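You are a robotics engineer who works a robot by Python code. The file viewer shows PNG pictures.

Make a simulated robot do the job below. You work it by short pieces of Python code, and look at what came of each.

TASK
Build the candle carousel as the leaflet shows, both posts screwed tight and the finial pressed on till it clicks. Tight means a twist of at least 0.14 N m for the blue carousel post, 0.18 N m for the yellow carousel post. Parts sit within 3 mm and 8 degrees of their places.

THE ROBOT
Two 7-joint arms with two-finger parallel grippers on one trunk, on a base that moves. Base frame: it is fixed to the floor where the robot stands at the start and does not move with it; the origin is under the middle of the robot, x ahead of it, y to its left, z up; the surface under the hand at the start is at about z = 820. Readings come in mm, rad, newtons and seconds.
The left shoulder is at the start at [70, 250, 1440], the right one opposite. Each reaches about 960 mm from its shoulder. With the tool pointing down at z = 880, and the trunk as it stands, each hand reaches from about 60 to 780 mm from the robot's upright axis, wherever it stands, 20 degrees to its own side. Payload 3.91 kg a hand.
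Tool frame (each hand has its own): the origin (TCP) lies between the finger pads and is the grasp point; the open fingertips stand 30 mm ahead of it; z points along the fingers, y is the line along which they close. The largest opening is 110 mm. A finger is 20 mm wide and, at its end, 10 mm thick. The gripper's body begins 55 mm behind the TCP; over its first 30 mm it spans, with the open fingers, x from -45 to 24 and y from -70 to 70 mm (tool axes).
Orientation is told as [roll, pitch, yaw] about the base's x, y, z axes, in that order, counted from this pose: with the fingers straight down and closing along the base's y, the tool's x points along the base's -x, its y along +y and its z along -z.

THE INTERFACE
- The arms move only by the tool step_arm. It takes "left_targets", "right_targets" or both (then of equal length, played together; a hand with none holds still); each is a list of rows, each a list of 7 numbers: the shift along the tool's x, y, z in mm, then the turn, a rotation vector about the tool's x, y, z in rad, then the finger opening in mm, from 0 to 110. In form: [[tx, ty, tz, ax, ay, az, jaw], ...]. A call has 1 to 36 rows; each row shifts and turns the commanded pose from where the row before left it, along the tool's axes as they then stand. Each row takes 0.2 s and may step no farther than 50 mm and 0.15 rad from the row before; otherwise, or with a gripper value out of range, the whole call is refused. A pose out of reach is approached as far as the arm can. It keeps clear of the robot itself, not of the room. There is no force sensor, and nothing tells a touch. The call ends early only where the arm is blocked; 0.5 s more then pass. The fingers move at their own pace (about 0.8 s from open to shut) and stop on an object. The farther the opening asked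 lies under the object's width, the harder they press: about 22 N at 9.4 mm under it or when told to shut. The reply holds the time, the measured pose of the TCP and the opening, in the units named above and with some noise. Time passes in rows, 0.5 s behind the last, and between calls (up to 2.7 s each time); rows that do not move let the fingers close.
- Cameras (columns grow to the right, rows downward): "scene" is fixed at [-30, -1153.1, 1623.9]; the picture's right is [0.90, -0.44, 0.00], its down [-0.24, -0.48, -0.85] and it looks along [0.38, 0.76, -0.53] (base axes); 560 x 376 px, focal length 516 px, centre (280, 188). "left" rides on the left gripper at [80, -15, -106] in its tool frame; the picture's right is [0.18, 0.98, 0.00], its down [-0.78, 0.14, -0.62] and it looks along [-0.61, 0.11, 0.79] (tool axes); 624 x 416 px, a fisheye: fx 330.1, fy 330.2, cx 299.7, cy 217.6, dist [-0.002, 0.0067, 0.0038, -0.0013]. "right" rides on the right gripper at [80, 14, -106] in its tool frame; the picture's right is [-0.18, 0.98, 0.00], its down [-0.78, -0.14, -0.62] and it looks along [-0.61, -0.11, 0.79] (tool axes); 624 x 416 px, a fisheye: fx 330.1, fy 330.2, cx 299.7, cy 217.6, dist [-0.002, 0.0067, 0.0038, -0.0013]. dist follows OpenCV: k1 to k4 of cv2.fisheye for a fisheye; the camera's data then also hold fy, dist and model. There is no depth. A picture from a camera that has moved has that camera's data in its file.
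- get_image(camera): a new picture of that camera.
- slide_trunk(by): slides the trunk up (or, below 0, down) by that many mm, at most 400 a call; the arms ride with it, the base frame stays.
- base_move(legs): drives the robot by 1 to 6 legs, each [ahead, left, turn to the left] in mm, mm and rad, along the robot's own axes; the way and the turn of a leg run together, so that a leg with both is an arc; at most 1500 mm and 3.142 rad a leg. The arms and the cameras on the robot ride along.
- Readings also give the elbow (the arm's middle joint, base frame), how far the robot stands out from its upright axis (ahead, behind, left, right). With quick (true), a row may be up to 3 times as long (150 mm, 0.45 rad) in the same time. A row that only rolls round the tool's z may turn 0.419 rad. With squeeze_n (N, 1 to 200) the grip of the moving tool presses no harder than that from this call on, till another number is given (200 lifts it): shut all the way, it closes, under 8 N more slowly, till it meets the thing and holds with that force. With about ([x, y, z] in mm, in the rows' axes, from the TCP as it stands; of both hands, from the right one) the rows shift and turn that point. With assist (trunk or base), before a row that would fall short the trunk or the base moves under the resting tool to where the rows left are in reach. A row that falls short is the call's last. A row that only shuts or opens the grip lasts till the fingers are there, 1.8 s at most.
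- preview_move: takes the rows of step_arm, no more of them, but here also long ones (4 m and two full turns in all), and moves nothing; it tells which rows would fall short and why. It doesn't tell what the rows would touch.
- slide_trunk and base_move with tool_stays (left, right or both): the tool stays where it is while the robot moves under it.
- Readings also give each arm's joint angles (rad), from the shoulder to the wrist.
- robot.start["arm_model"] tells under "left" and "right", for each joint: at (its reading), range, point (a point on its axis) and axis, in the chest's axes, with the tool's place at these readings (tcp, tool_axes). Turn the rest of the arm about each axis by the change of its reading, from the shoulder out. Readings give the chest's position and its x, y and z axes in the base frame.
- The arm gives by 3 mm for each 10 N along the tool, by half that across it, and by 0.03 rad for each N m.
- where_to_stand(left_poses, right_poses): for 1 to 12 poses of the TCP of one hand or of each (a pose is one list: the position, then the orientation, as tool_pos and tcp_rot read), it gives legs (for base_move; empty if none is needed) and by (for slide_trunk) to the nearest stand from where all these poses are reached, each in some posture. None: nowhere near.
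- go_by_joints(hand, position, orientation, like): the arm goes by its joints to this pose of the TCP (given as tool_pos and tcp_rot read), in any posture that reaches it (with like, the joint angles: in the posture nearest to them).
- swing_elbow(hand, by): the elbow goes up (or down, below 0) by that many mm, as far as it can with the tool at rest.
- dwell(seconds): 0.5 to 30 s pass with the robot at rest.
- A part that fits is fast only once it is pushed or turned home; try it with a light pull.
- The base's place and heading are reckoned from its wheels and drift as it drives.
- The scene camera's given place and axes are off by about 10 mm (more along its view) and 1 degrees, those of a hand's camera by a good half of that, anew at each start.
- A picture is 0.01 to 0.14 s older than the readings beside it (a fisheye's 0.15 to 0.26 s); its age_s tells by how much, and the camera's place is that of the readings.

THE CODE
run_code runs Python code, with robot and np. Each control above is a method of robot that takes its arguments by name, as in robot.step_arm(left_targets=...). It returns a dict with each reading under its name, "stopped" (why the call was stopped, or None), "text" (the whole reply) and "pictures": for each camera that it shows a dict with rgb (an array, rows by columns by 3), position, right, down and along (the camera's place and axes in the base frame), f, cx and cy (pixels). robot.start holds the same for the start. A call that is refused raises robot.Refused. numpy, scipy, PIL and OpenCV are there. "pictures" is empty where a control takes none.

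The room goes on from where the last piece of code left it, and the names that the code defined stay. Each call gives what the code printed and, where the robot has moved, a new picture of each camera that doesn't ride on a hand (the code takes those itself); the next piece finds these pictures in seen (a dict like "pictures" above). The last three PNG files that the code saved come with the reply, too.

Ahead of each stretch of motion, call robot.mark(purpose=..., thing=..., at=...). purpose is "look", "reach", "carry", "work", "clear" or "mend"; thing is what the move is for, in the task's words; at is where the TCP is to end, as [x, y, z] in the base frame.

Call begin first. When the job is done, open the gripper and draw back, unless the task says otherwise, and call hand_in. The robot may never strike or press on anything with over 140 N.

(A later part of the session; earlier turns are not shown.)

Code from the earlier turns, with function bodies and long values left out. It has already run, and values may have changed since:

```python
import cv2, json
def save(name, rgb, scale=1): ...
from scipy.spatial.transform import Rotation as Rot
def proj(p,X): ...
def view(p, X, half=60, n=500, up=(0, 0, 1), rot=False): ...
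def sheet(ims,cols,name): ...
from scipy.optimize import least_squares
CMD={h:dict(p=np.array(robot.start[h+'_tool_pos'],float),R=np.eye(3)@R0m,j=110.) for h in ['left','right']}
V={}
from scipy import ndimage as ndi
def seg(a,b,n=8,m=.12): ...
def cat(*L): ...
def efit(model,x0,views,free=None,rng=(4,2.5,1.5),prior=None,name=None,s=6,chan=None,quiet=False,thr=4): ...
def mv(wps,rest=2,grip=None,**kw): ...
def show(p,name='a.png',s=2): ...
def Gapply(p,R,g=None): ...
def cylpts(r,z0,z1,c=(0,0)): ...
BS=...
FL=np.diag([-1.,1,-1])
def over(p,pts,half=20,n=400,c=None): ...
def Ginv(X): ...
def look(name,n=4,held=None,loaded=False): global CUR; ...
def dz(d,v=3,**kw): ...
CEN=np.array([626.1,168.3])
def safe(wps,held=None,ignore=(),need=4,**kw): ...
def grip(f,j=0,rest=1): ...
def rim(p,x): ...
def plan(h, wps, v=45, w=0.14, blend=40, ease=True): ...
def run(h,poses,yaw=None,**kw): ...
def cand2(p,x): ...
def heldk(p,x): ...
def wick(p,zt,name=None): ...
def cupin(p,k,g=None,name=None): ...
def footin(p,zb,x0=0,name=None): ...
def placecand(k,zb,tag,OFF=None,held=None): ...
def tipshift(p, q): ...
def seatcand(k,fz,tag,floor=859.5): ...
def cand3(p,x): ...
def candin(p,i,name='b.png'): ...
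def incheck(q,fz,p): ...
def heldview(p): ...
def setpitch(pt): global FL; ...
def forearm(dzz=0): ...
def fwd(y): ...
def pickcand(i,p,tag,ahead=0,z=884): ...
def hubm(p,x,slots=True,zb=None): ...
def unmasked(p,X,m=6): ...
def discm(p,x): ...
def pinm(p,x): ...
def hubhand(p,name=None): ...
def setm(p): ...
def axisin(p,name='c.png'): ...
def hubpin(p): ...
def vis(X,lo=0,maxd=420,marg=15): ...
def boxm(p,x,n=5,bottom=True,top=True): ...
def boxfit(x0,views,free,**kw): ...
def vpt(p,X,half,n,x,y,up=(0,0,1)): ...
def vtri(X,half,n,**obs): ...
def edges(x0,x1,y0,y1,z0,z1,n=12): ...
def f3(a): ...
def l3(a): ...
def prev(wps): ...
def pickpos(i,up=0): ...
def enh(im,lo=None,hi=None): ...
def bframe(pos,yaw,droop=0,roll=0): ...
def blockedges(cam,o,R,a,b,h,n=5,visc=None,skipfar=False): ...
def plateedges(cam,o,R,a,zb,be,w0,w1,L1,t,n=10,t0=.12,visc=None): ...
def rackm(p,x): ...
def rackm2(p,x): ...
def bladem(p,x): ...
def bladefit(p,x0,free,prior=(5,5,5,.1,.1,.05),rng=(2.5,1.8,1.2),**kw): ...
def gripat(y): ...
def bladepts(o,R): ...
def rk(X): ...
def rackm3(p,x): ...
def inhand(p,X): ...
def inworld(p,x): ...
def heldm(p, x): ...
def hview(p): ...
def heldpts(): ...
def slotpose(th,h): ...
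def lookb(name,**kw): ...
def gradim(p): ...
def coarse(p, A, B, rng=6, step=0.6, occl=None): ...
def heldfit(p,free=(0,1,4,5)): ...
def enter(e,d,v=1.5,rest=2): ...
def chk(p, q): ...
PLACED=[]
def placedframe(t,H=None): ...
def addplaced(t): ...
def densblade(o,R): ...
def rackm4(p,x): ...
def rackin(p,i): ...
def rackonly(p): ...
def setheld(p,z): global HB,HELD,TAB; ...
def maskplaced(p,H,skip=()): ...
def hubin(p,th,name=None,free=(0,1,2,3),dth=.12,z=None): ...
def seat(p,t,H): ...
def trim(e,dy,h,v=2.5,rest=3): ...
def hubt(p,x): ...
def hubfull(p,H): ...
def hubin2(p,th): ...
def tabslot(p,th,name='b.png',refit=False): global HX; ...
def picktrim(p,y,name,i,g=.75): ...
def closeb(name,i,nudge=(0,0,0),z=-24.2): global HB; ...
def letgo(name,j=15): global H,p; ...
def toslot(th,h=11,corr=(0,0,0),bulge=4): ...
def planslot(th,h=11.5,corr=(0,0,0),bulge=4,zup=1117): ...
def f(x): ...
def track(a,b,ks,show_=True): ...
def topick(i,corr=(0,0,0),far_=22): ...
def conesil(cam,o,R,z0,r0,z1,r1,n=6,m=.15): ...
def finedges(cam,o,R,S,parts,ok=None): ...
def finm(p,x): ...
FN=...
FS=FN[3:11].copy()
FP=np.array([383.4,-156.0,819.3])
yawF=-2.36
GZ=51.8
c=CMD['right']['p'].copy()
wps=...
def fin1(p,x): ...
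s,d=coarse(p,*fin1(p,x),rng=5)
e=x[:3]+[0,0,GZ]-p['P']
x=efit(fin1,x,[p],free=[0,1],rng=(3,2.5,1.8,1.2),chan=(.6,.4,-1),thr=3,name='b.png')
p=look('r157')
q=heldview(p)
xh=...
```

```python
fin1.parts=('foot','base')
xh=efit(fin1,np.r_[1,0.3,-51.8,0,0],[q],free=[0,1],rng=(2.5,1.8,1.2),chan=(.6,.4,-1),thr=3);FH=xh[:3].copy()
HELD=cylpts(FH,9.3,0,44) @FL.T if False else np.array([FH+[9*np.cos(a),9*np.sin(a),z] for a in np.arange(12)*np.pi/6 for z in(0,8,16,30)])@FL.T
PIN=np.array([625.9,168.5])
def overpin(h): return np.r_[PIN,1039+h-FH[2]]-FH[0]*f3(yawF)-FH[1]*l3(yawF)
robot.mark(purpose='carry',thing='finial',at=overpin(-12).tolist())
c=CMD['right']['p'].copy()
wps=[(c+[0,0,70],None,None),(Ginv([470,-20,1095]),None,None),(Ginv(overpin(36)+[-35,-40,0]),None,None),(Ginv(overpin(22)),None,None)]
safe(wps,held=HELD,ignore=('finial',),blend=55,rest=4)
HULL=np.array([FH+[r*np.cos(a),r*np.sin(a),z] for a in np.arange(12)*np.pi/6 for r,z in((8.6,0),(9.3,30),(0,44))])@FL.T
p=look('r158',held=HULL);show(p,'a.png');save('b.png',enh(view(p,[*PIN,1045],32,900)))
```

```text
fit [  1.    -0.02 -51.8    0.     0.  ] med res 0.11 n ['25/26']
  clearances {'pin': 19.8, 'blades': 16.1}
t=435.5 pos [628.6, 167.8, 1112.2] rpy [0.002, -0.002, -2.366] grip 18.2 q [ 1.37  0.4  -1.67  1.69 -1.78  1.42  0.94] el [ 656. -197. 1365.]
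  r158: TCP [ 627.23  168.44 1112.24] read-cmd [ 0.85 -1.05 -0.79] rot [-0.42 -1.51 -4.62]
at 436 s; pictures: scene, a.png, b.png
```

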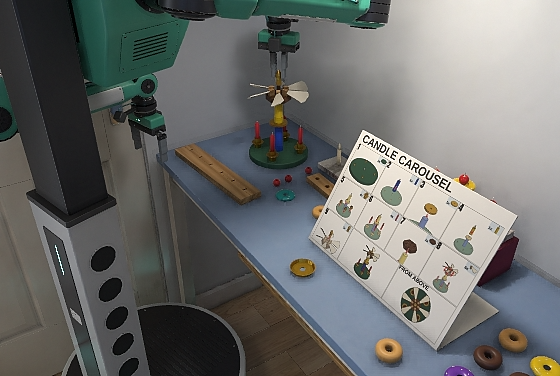

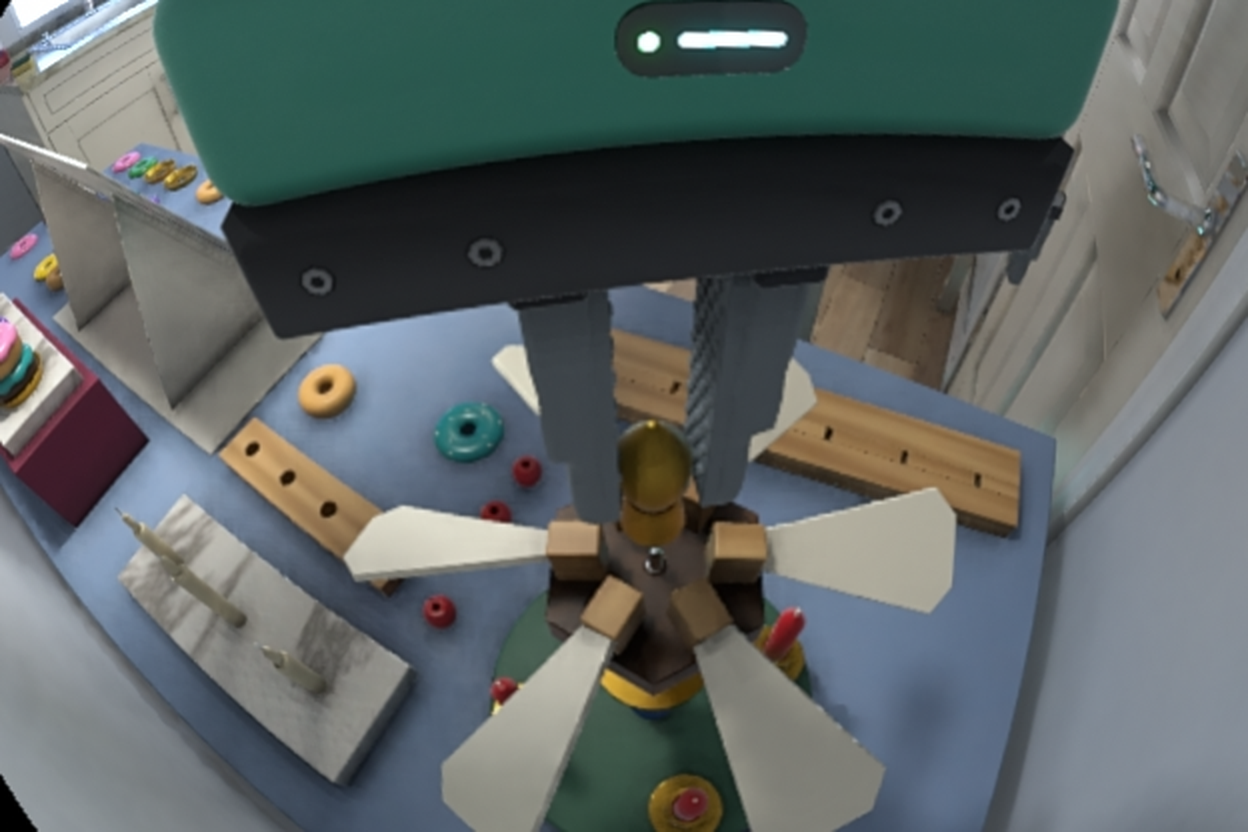

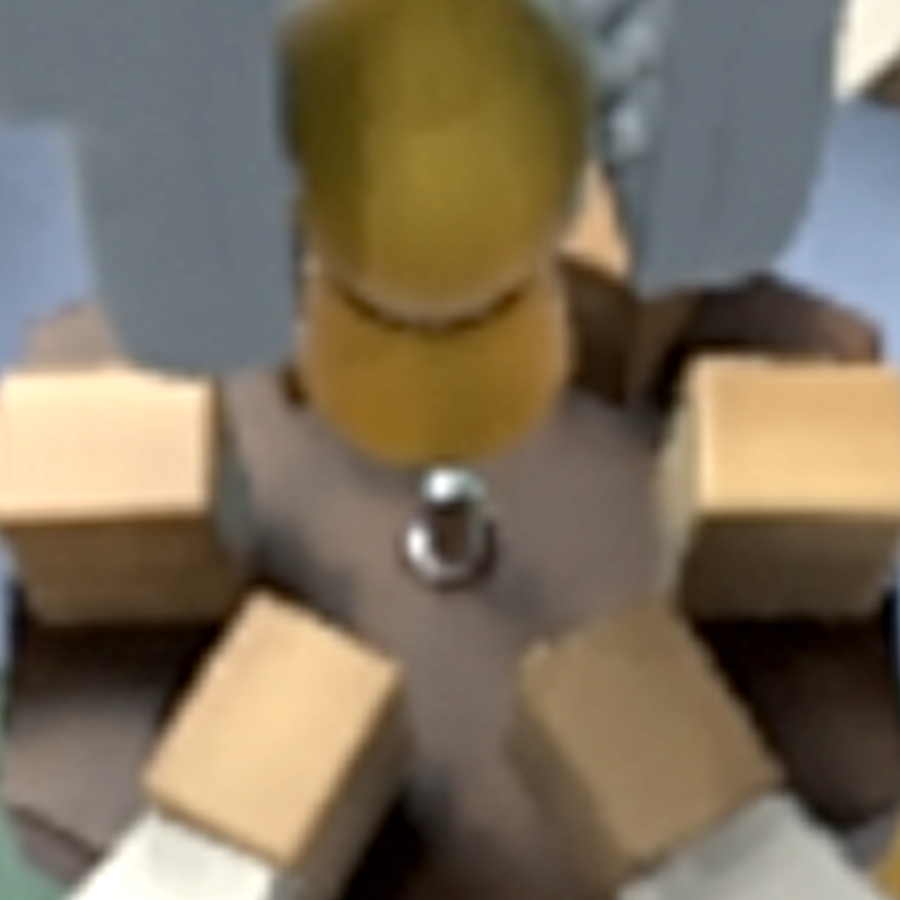

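```python
PLACED[:]=list(np.radians(3.3+60*np.arange(6)))
def finhand(p,name=None):
    return efit(fin1,np.r_[FH,0,0],[heldview(p)],free=[0,1],rng=(2.,1.5,1.2),chan=(.6,.4,-1),thr=3,quiet=True,name=name)[:3]
print('finial',finhand(p));im0=efit.ims[0]
H=hubin2(p,np.radians(3.3));print(H[:3],np.degrees(H[[3,10,11]]));im1=over(p,hubt(p,H)[0],70,600)
b=efit(rim,[*CEN,839.5,BS[3]],[p],free=[0,1,2],rng=(3,2.5,1.5),chan=(0,-1,1),quiet=True)[:3];print('base',b);im2=efit.ims[0]
for nm,(x_,y_),z in (('shoulder',(448,541),1027.8),('tip',(450,487),1037.5)):
    W=vpt(p,[*PIN,1045],32,900,x_,y_);d=W-p['position'];print(nm,p['position']+d*(z-p['position'][2])/d[2])
sheet([cv2.resize(im0,(600,600)),im1,cv2.resize(im2,(600,600))],3,'b.png')
sheet([cv2.resize(seat(p,t,H),(400,400)) for t in PLACED],3,'c.png');print(inworld(p,FH))
```

```text
finial [  0.71  -0.04 -51.8 ]
[ 626.01  169.38 1027.44] [ 1.23 -0.76  2.16]
base [627.45 169.24 839.81]
shoulder [ 625.48  168.06 1027.8 ]
tip [ 625.38  168.17 1037.5 ]
  blade at 3: foot r 24.2 side 1.8 up 9.2 yaw 0.3 droop 9.5 roll 0.2
  blade at 63: foot r 26.5 side -1.0 up 13.0 yaw 0.8 droop 4.7 roll 3.4
  blade at 123: foot r 23.0 side -0.5 up 3.8 yaw 1.3 droop 3.7 roll -0.9
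  blade at 183: foot r 23.7 side 0.2 up 1.9 yaw -0.8 droop 2.8 roll 0.4
  blade at 243: foot r 23.1 side -0.0 up 0.7 yaw 0.8 droop 4.8 roll -0.0
  blade at 303: foot r 23.4 side 1.1 up 2.9 yaw 0.8 droop 5.3 roll 0.5
[ 626.52  167.63 1060.44]
at 436 s; pictures: b.png, c.png
```

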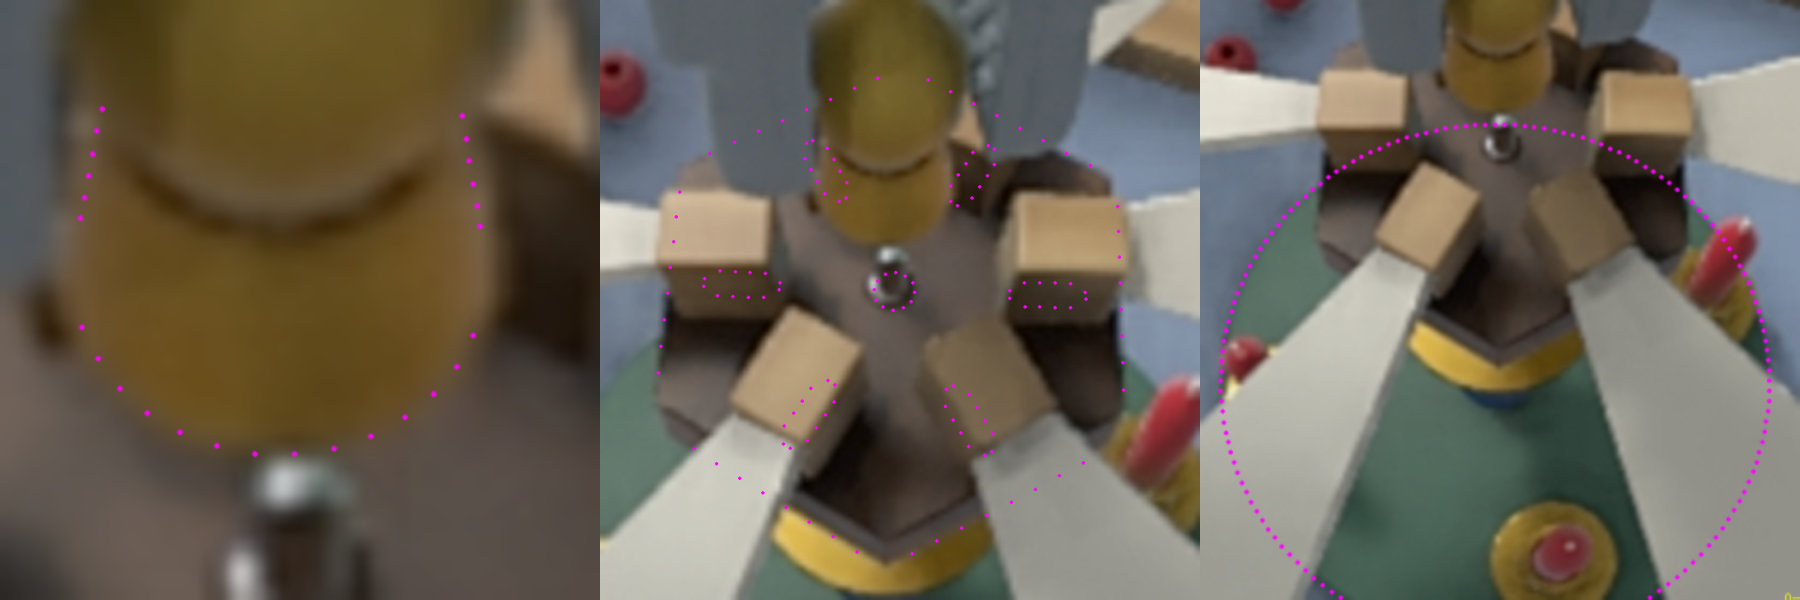

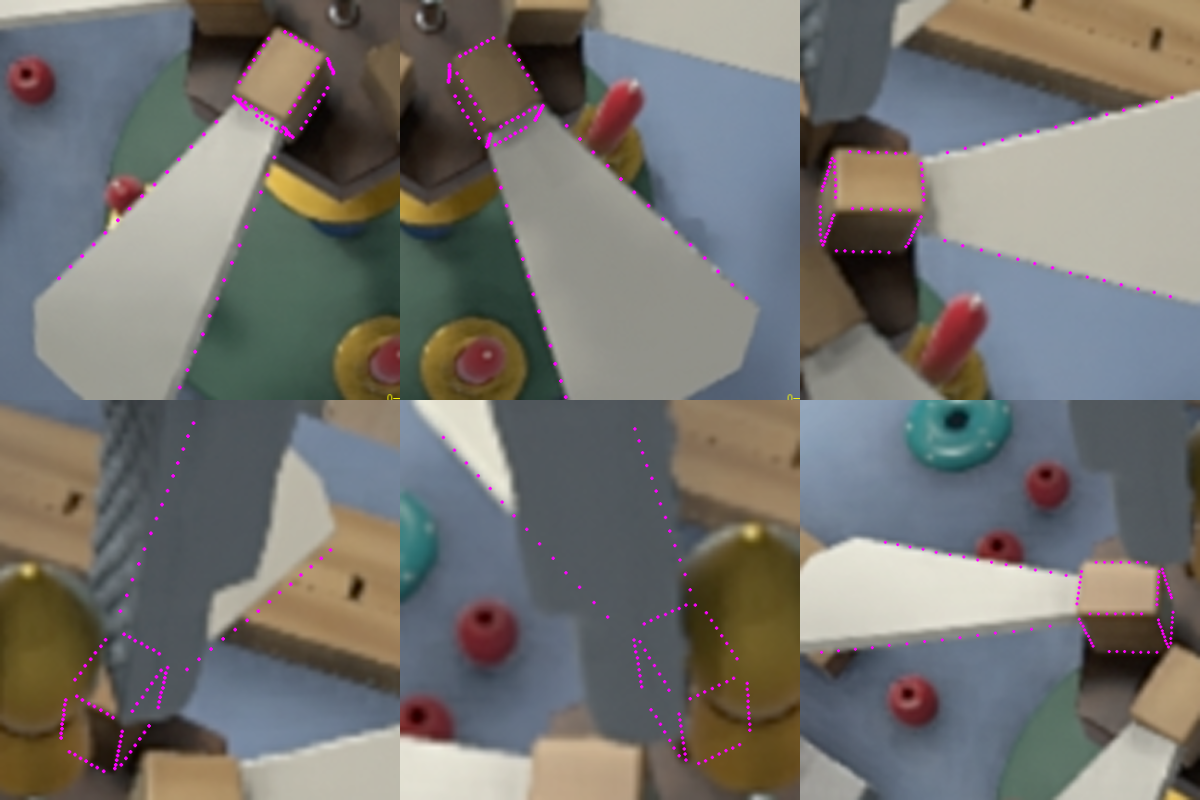

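```python
TB=[]
def topm(p,x):
    o,R=bframe(x[:3],x[3],.08);a,b=x[4:6];C=np.array([[a,b,0],[-a,b,0],[-a,-b,0],[a,-b,0.]]);A,B=cat(*[seg(C[i],C[(i+1)%4],8,.18) for i in range(4)]);return o+A@R.T,o+B@R.T
pq=dict(p);pq['mask']=p['mask0'];ims=[]
for t in np.radians([3.3,63.3,123.3,303.3]):
    x=np.r_[np.array([625.45,168.1])+24.7*f3(t)[:2],1046.6,t,7.9,5.8];x=efit(topm,x,[pq],free=[0,1,3,4,5],rng=(2.5,1.8,1.2),thr=2,prior=[3,3,1,.1,.5,.5],quiet=True);TB.append(x);ims.append(efit.ims[0])
    d=x[:2]-[625.45,168.1];print(np.hypot(*d).round(2),np.degrees(np.arctan2(d[1],d[0])).round(1),np.degrees(x[3]).round(1),x[4:])
def tops(p,x): 
    A,B=cat(*[topm(p,t) for t in TB]);return A+x,B+x
PIN0=np.array([625.45,168.1,1039.2])
def finpin(p,name='b.png'):
    s,d=coarse(p,*tops(p,np.zeros(3)),rng=4,step=.4);x=efit(tops,np.r_[d,0],[p],rng=(2,1.5,1.2),thr=2,prior=[3,3,1],quiet=True);im=efit.ims[0]
    fh=finhand(p);W=inworld(p,fh);e=PIN0+x-W;print(f'  landmarks {x} finial in hand {fh} | err fwd {e@f3(yawF):.2f} left {e@l3(yawF):.2f} height over tip {-e[2]:.2f}')
    if name: sheet([cv2.resize(im,(800,800)),enh(view(p,inworld(p,[0,0,-42]),30,800))],2,name)
    return e
sheet(ims,4,'c.png')
e=finpin(pq,None);c=CMD['right']['p'].copy();s=e*[.8,.8,0]
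mv([(c+s+[0,0,-9],None,None),(c+s+[0,0,e[2]+2.8],None,None)],v=4,ease=False,rest=3,blend=2)
p=look('r159',held=HULL);e=finpin(p)
```

```text
25.58 3.5 3.5 [8.33 5.77]
25.93 63.6 62.9 [8.3  5.98]
25.47 121.6 121.7 [7.92 5.81]
24.74 -56.1 302.8 [7.73 5.59]
  landmarks [-0. -0.  0.] finial in hand [  0.71  -0.04 -51.8 ] | err fwd 0.72 left -1.08 height over tip 21.24
t=437.2 pos [625.1, 169.3, 1094.4] rpy [0.002, -0.002, -2.366] grip 18.2 q [ 1.34  0.39 -1.69  1.67 -1.81  1.4   0.94] el [ 656. -194. 1356.]
  r159: TCP [ 624.86  169.38 1094.57] read-cmd [-1.04  0.03  0.29] rot [-0.98 -0.59 -4.07]
  landmarks [-1.49  0.05  0.15] finial in hand [  0.84  -0.34 -51.8 ] | err fwd 0.54 left 0.49 height over tip 3.42
at 437 s; pictures: scene, c.png, b.png
```

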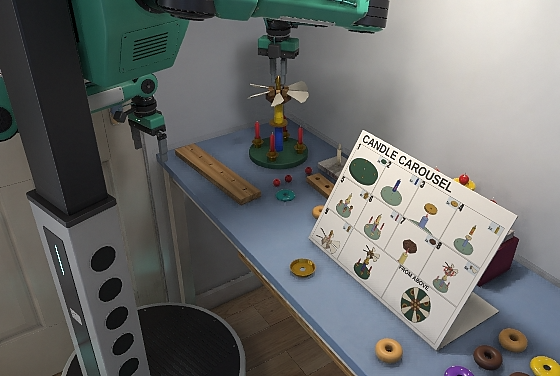

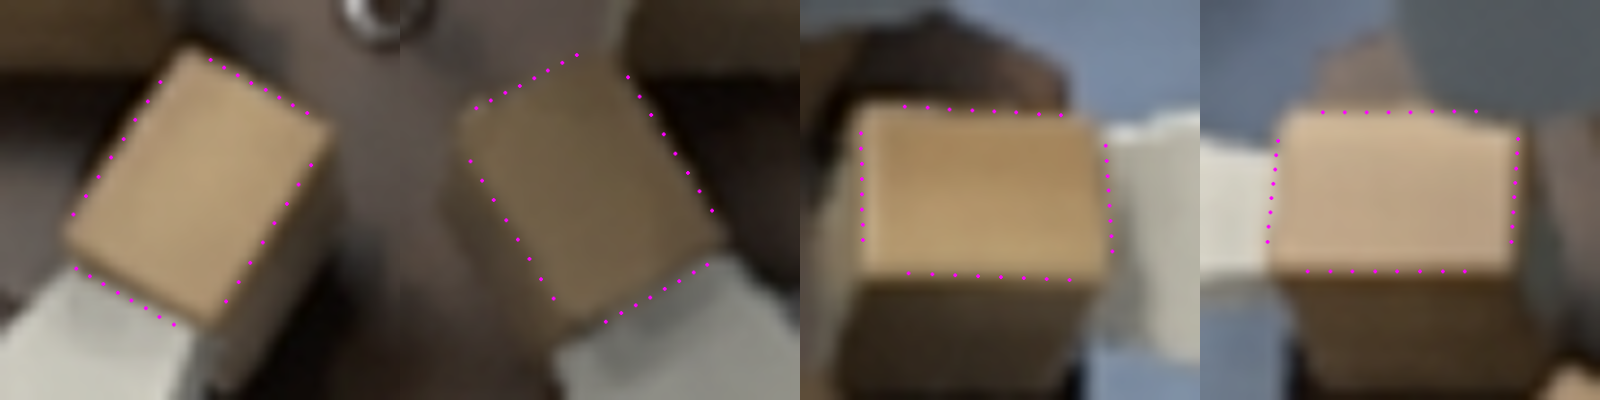

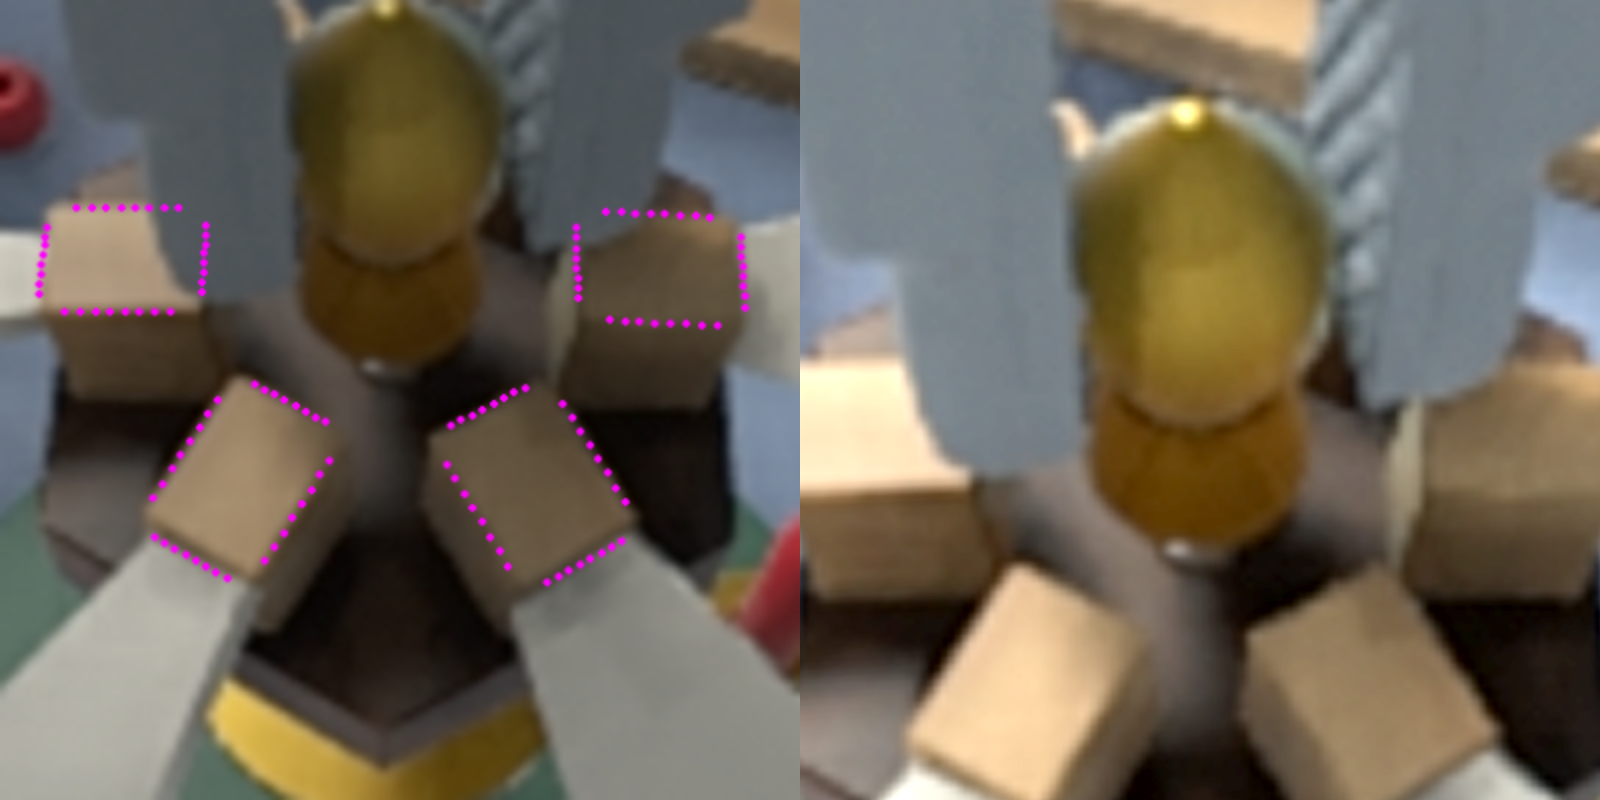

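```python
c=CMD['right']['p'].copy();s=0.35*f3(yawF)+0.2*l3(yawF)
mv([(c+s+[0,0,-1.2],None,None)],v=1.5,ease=False,rest=3)
p=look('r160',held=HULL);e=finpin(p,None)
```

```text
t=438.1 pos [625.9, 168.6, 1093.3] rpy [0.002, -0.002, -2.366] grip 18.2 q [ 1.34  0.39 -1.69  1.67 -1.81  1.4   0.94] el [ 657. -193. 1355.]
  r160: TCP [ 625.42  168.53 1093.24] read-cmd [-0.1  -0.62  0.11] rot [-0.94 -0.93 -4.13]
  landmarks [-0.85 -0.59 -0.16] finial in hand [  0.88  -0.35 -51.8 ] | err fwd 0.30 left 0.40 height over tip 2.41
at 438 s; pictures: scene
```

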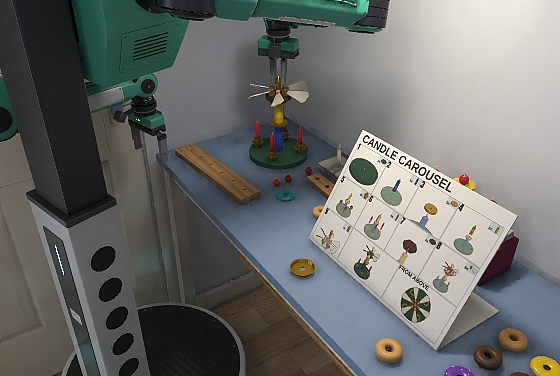

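```python
c=CMD['right']['p'].copy();s=0.2*f3(yawF)+0.15*l3(yawF)
mv([(c+s+[0,0,-1],None,None),(c+s+[0,0,-6.4],None,None)],v=1.3,ease=False,rest=2,blend=.1)
p=look('r161',held=HULL);e=finpin(p)
def tipuv(p):
    q=heldview(p);u=proj(q,FH+[0,0,43.5]);u0,v0=int(u[0])-9,int(u[1])-9;w=p['rgbf'][v0:v0+19,u0:u0+19];g=w[...,0]+w[...,1]-.5*w[...,2];g=ndi.gaussian_filter(g,.7);m=np.maximum(g-(g.max()*.8+np.median(g)*.2),0);yy,xx=np.mgrid[:19,:19]
    return np.array([u0+(m*xx).sum()/m.sum(),v0+(m*yy).sum()/m.sum()])
for k in('r157','r158','r159','r160','r161'): print(k,tipuv(V[k]))
```

```text
t=439.6 pos [625.6, 168.8, 1086.8] rpy [0.003, -0.001, -2.366] grip 18.2 q [ 1.33  0.39 -1.69  1.67 -1.82  1.39  0.94] el [ 653. -193. 1353.]
  r161: TCP [ 624.81  168.83 1086.26] read-cmd [-0.89  0.17 -0.71] rot [ 0.15 -1.98 -3.56]
  landmarks [-1.13 -0.11  0.15] finial in hand [ -0.25  -0.12 -51.8 ] | err fwd 1.14 left 0.27 height over tip -4.89
r157 [297.11 203.13]
r158 [298.12 203.59]
r159 [297.99 203.49]
r160 [297.83 203.48]
r161 [297.6  204.49]
at 440 s; pictures: scene, b.png
```

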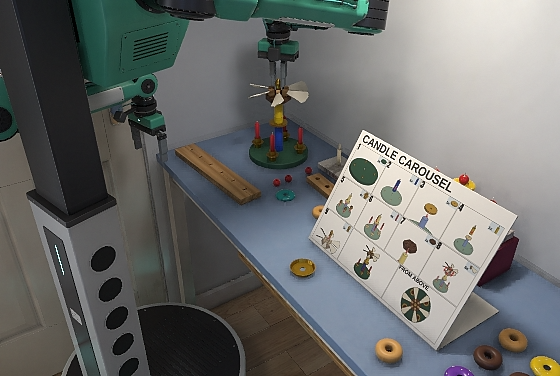

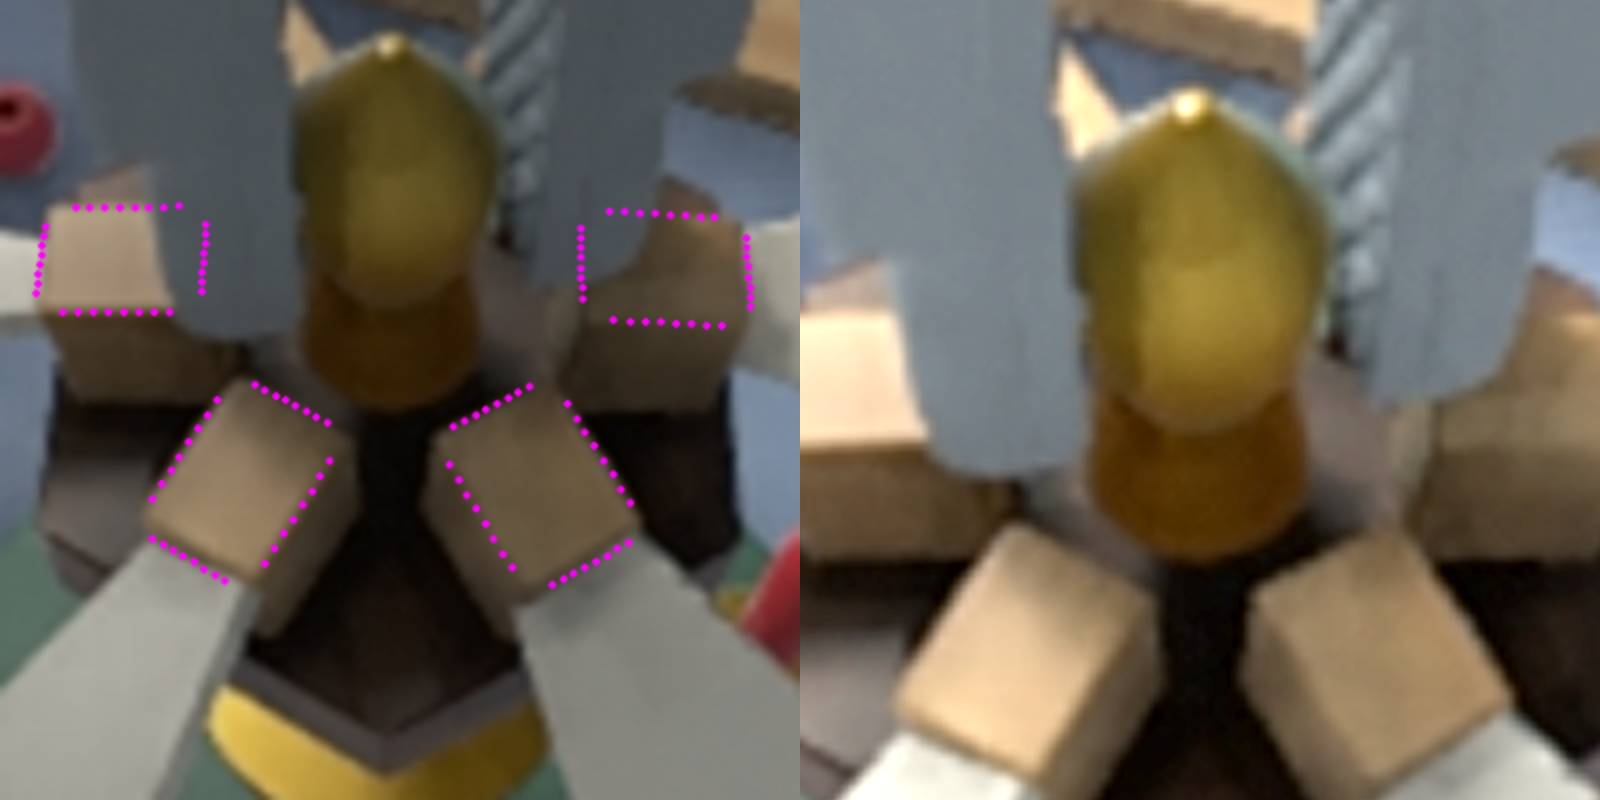

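```python
FH0=FH.copy()
def finhand(p,name=None,x0=None):
    return efit(fin1,np.r_[FH if x0 is None else x0,0,0],[heldview(p)],free=[0,1],rng=(3,2.,1.5,1.2),chan=(.6,.4,-1),thr=2,quiet=True,name=name)[:3]
def finpin(p,name='b.png'):
    s,d=coarse(p,*tops(p,np.zeros(3)),rng=4,step=.4);x=efit(tops,np.r_[d,0],[p],rng=(2,1.5,1.2),thr=2,prior=[3,3,1],quiet=True);im=efit.ims[0]
    fh=finhand(p);W=inworld(p,fh);e=PIN0+x-W;c=Gapply(*p['cmd'])[0]
    print(f"  landmarks {x} foot in hand {fh} tip px {tipuv(p)} | pin in hand {inhand(p,PIN0+x)} height over tip {-e[2]:.2f} | hand minus cmd {p['P']-x-c}")
    if name: sheet([cv2.resize(im,(800,800)),enh(view(p,inworld(p,[0,0,-36]),30,800))],2,name)
    return e
for k in('r159','r160','r161'): finpin(V[k],None)
c=CMD['right']['p'].copy();s=-0.7*f3(yawF)
mv([(c+s+[0,0,-1],None,None),(c+s+[0,0,-3],None,None)],v=1.,ease=False,rest=2,blend=.1)
p=look('r162',held=HULL);e=finpin(p)
```

```text
landmarks [-1.49  0.05  0.15] foot in hand [  0.84  -0.34 -51.8 ] tip px [297.99 203.49] | pin in hand [  1.37   0.15 -55.22] height over tip 3.42 | hand minus cmd [ 0.75 -0.03  0.06]
  landmarks [-0.85 -0.59 -0.16] foot in hand [  0.88  -0.35 -51.8 ] tip px [297.83 203.48] | pin in hand [  1.18   0.05 -54.21] height over tip 2.41 | hand minus cmd [0.78 0.15 0.24]
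  landmarks [-1.13 -0.11  0.15] foot in hand [ -0.25  -0.12 -51.8 ] tip px [297.6  204.49] | pin in hand [  0.9    0.16 -46.91] height over tip -4.89 | hand minus cmd [ 0.5   0.23 -0.65]
t=440.9 pos [625.9, 168.3, 1083.2] rpy [0.003, -0.001, -2.366] grip 18.2 q [ 1.33  0.39 -1.7   1.66 -1.82  1.38  0.94] el [ 657. -190. 1349.]
  r162: TCP [ 625.23  168.61 1083.63] read-cmd [-1.   -0.82 -0.18] rot [-0.66 -2.12 -4.11]
  landmarks [-0.85 -0.54 -0.74] foot in hand [ -0.22  -0.23 -51.8 ] tip px [297.61 204.5 ] | pin in hand [  1.13   0.19 -45.18] height over tip -6.63 | hand minus cmd [ 0.14 -0.04  0.61]
at 441 s; pictures: scene, b.png
```

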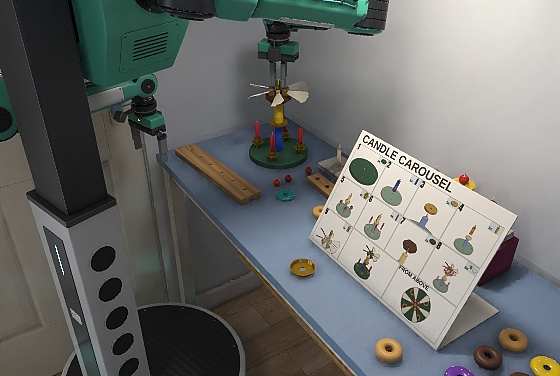

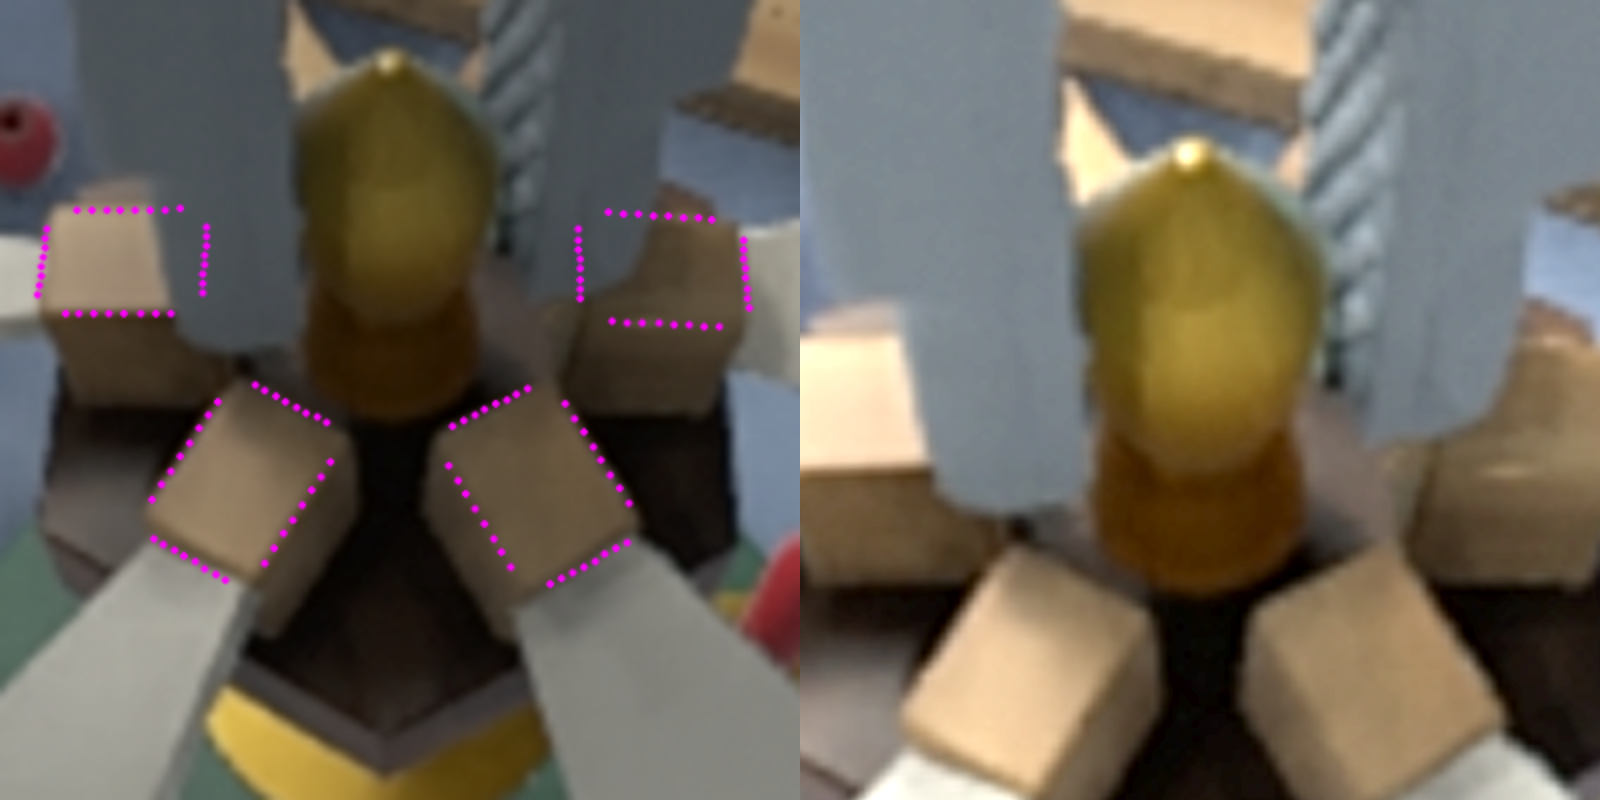

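```python
robot.mark(purpose='work',thing='finial',at=(p['P']-[0,0,4]).tolist())
grip(200,rest=1)
p=look('r163',held=HULL,loaded=True);e=finpin(p,None)
dz(-3,v=1.,rest=2)
p=look('r164',held=HULL,loaded=True);e=finpin(p)
```

```text
t=441.5 pos [626.0, 168.7, 1083.2] rpy [0.002, -0.002, -2.366] grip 17.9 q [ 1.33  0.39 -1.69  1.66 -1.82  1.38  0.93] el [ 657. -190. 1349.]
  r163: TCP [ 625.07  168.71 1083.55] read-cmd [-0.87 -0.48 -0.21] rot [-0.71 -1.16 -3.99]
  landmarks [-1.12 -0.79 -0.71] foot in hand [ -0.19  -0.1  -51.8 ] tip px [297.67 204.48] | pin in hand [  1.43   0.38 -45.06] height over tip -6.74 | hand minus cmd [0.25 0.31 0.5 ]
t=442.6 pos [626.8, 168.7, 1080.5] rpy [0.002, -0.002, -2.366] grip 17.9 q [ 1.32  0.39 -1.7   1.66 -1.82  1.38  0.93] el [ 653. -192. 1349.]
  r164: TCP [ 626.19  168.72 1080.83] read-cmd [ 0.25 -0.46  0.07] rot [-1.52 -1.27 -3.92]
  landmarks [-0.36 -0.54 -0.44] foot in hand [  0.29  -0.2  -51.8 ] tip px [297.63 204.51] | pin in hand [  1.5   -0.06 -42.08] height over tip -9.73 | hand minus cmd [0.61 0.08 0.51]
at 443 s; pictures: scene, b.png
```

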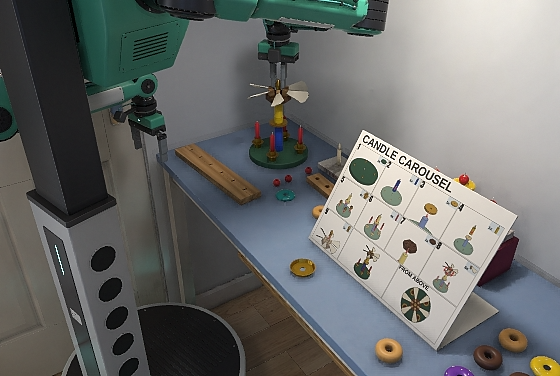

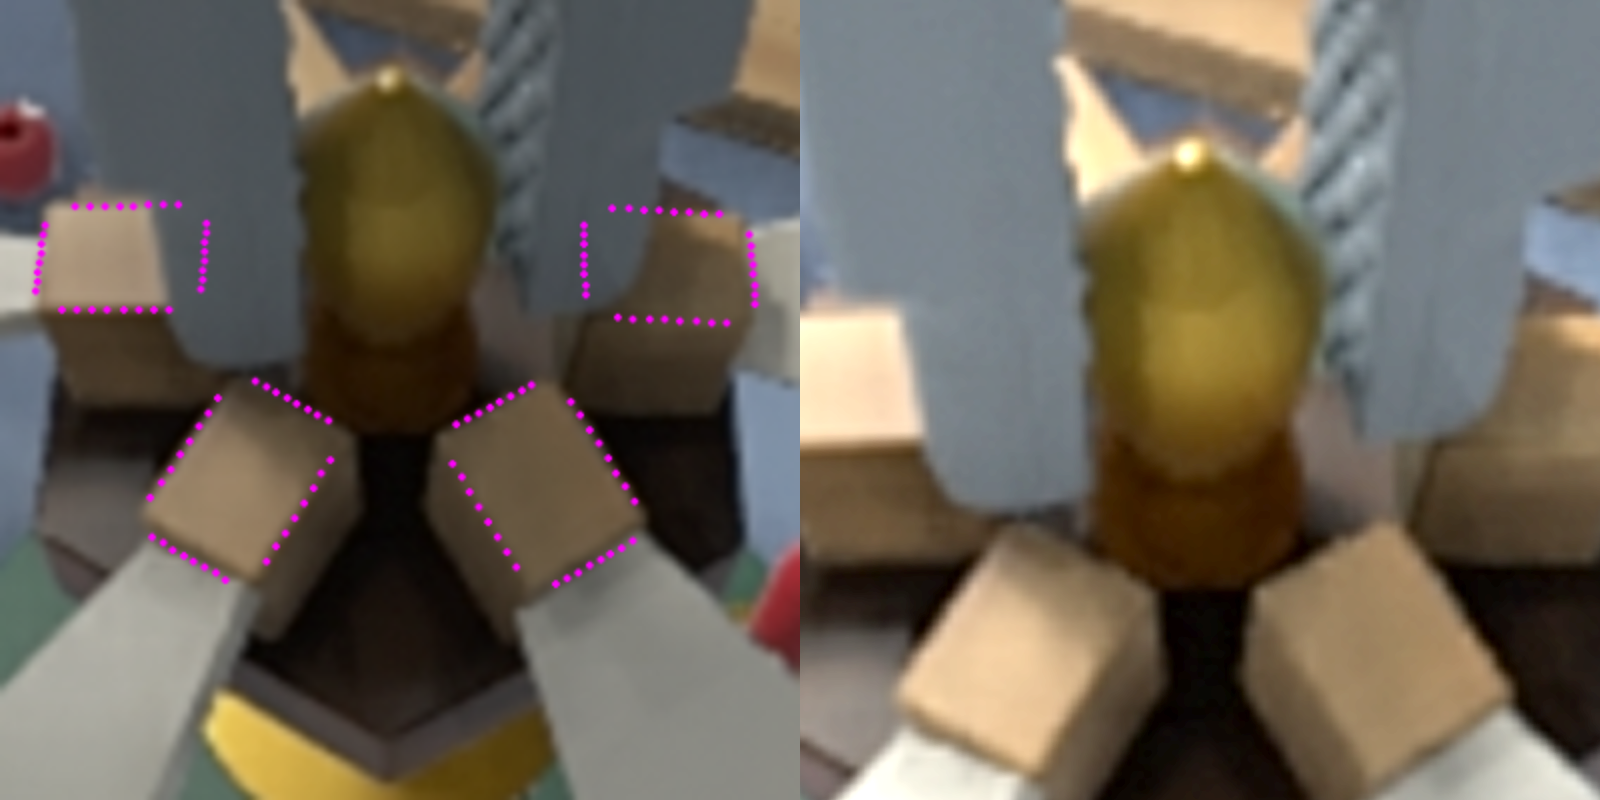

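```python
dz(-3,v=1.,rest=2)
p=look('r165',held=HULL,loaded=True);e=finpin(p)
```

```text
t=443.8 pos [626.7, 168.8, 1080.5] rpy [0.002, -0.002, -2.366] grip 17.9 q [ 1.32  0.39 -1.7   1.66 -1.82  1.38  0.93] el [ 653. -192. 1349.]
  r165: TCP [ 626.16  168.84 1080.8 ] read-cmd [ 0.23 -0.34  3.04] rot [-1.33 -1.51 -3.9 ]
  landmarks [-0. -0.  0.] foot in hand [  0.29  -0.28 -51.8 ] tip px [297.62 204.46] | pin in hand [  0.95  -0.09 -41.6 ] height over tip -10.20 | hand minus cmd [ 0.23 -0.34  3.04]
at 444 s; pictures: scene, b.png
```

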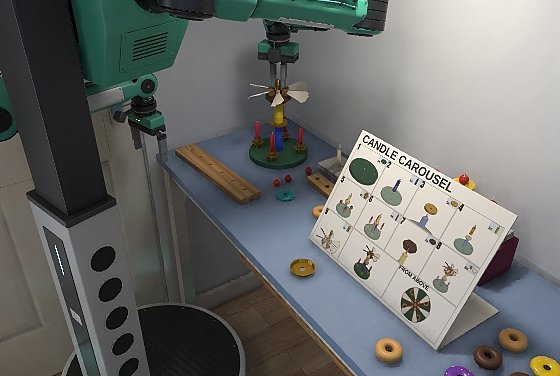

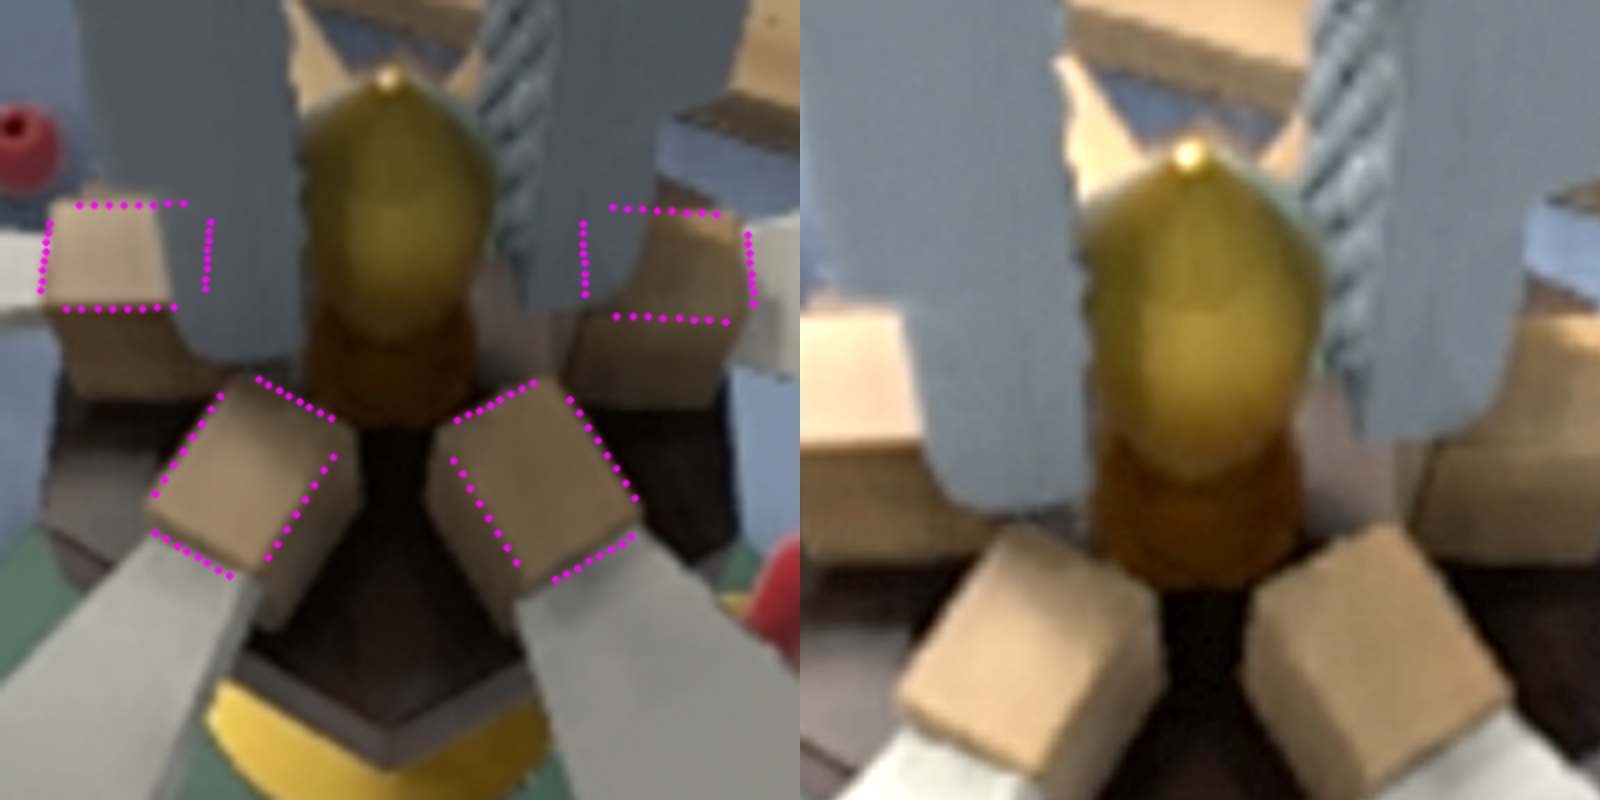

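```python
def relmove(a,b):
    # motion of the hand against the blades' blocks, by tracking their corners
    ga=np.clip(a['rgbf'].mean(2)*(100/np.median(a['rgbf'])),0,255).astype(np.uint8);gb=np.clip(b['rgbf'].mean(2)*(100/np.median(b['rgbf'])),0,255).astype(np.uint8)
    Pm=[]
    for t in TB:
        o,R=bframe(t[:3]+[-.4,-.5,-.4],t[3],.08)
        for sx in(-8,8):
            for sy in(-6,6): Pm.append(o+R@[sx,sy,0])
    Pm=np.array(Pm);ua=proj(a,Pm).astype(np.float32);ok=~cv2.dilate(a['mask'].astype(np.uint8),np.ones((7,7),np.uint8))[ua[:,1].astype(int),ua[:,0].astype(int)].astype(bool);Pm=Pm[ok];ua=ua[ok]
    ub=cv2.calcOpticalFlowPyrLK(ga,gb,ua[:,None],None,winSize=(11,11),maxLevel=1)[0][:,0];Pa=np.array([inhand(a,X) for X in Pm]);q=heldview(a)
    so=least_squares(lambda x:(proj(q,Pa-x)-ub).ravel(),np.full(3,.1),loss='cauchy',f_scale=.2)
    print('  hand moved',so.x,'n',len(Pm),'res',np.median(np.abs(so.fun)).round(3),'mean px',(ub-ua).mean(0),'| commanded',b['cmd'][0]-a['cmd'][0],'| tip px change',tipuv(b)-tipuv(a))
relmove(V['r163'],V['r164']);relmove(V['r164'],V['r165'])
dz(-3,v=1.,rest=2)
p=look('r166',held=HULL,loaded=True);relmove(V['r165'],p)
sheet([enh(view(v,inworld(v,[0,0,-36]),30,800)) for v in(V['r165'],p)],2,'b.png')
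```

```text
hand moved [ 0.04  0.36 -3.08] n 10 res 0.163 mean px [-0.86  2.91] | commanded [ 0.  0. -3.] | tip px change [-0.04  0.03]
  hand moved [ 0.07 -0.01 -0.15] n 8 res 0.028 mean px [-0.02 -0.  ] | commanded [ 0.  0. -3.] | tip px change [-0.01 -0.05]
t=444.9 pos [626.9, 169.1, 1080.4] rpy [0.003, -0.001, -2.366] grip 17.9 q [ 1.32  0.39 -1.7   1.65 -1.82  1.38  0.93] el [ 654. -190. 1350.]
  r166: TCP [ 625.1   169.35 1081.2 ] read-cmd [-0.83  0.17  6.43] rot [-0.53 -2.51 -4.94]
  hand moved [-0.1  -0.03 -0.2 ] n 8 res 0.089 mean px [0.12 0.3 ] | commanded [ 0.  0. -3.] | tip px change [ 0.26 -0.29]
at 445 s; pictures: scene, b.png
```

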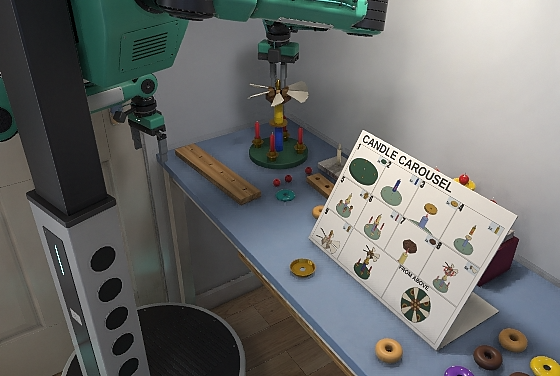

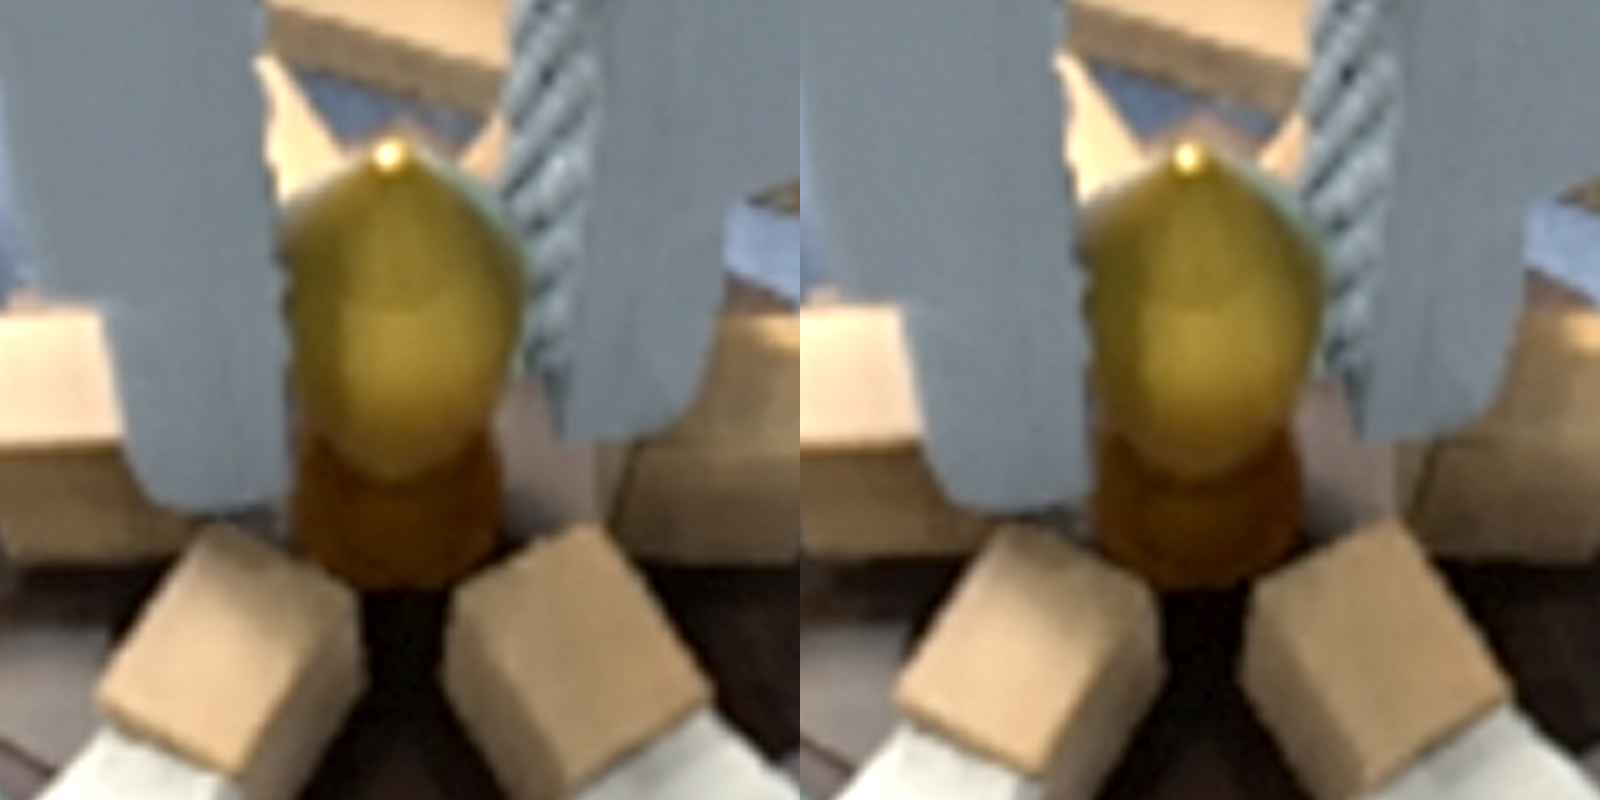

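```python
dz(-2.5,v=1.,rest=2)
p=look('r167',held=HULL,loaded=True);relmove(V['r166'],p)
sheet([enh(view(v,inworld(v,[0,0,-36]),30,800)) for v in(V['r166'],p)],2,'b.png')
```

```text
t=446.0 pos [626.1, 169.0, 1081.3] rpy [0.005, 0.002, -2.366] grip 17.9 q [ 1.32  0.39 -1.7   1.65 -1.83  1.38  0.93] el [ 655. -191. 1349.]
  r167: TCP [ 624.94  169.48 1081.53] read-cmd [-0.98  0.31  9.27] rot [ 0.51 -4.78 -5.05]
  hand moved [-0.71  0.13 -0.  ] n 8 res 0.095 mean px [0.02 1.3 ] | commanded [ 0.   0.  -2.5] | tip px change [-0.07 -0.46]
at 446 s; pictures: scene, b.png
```

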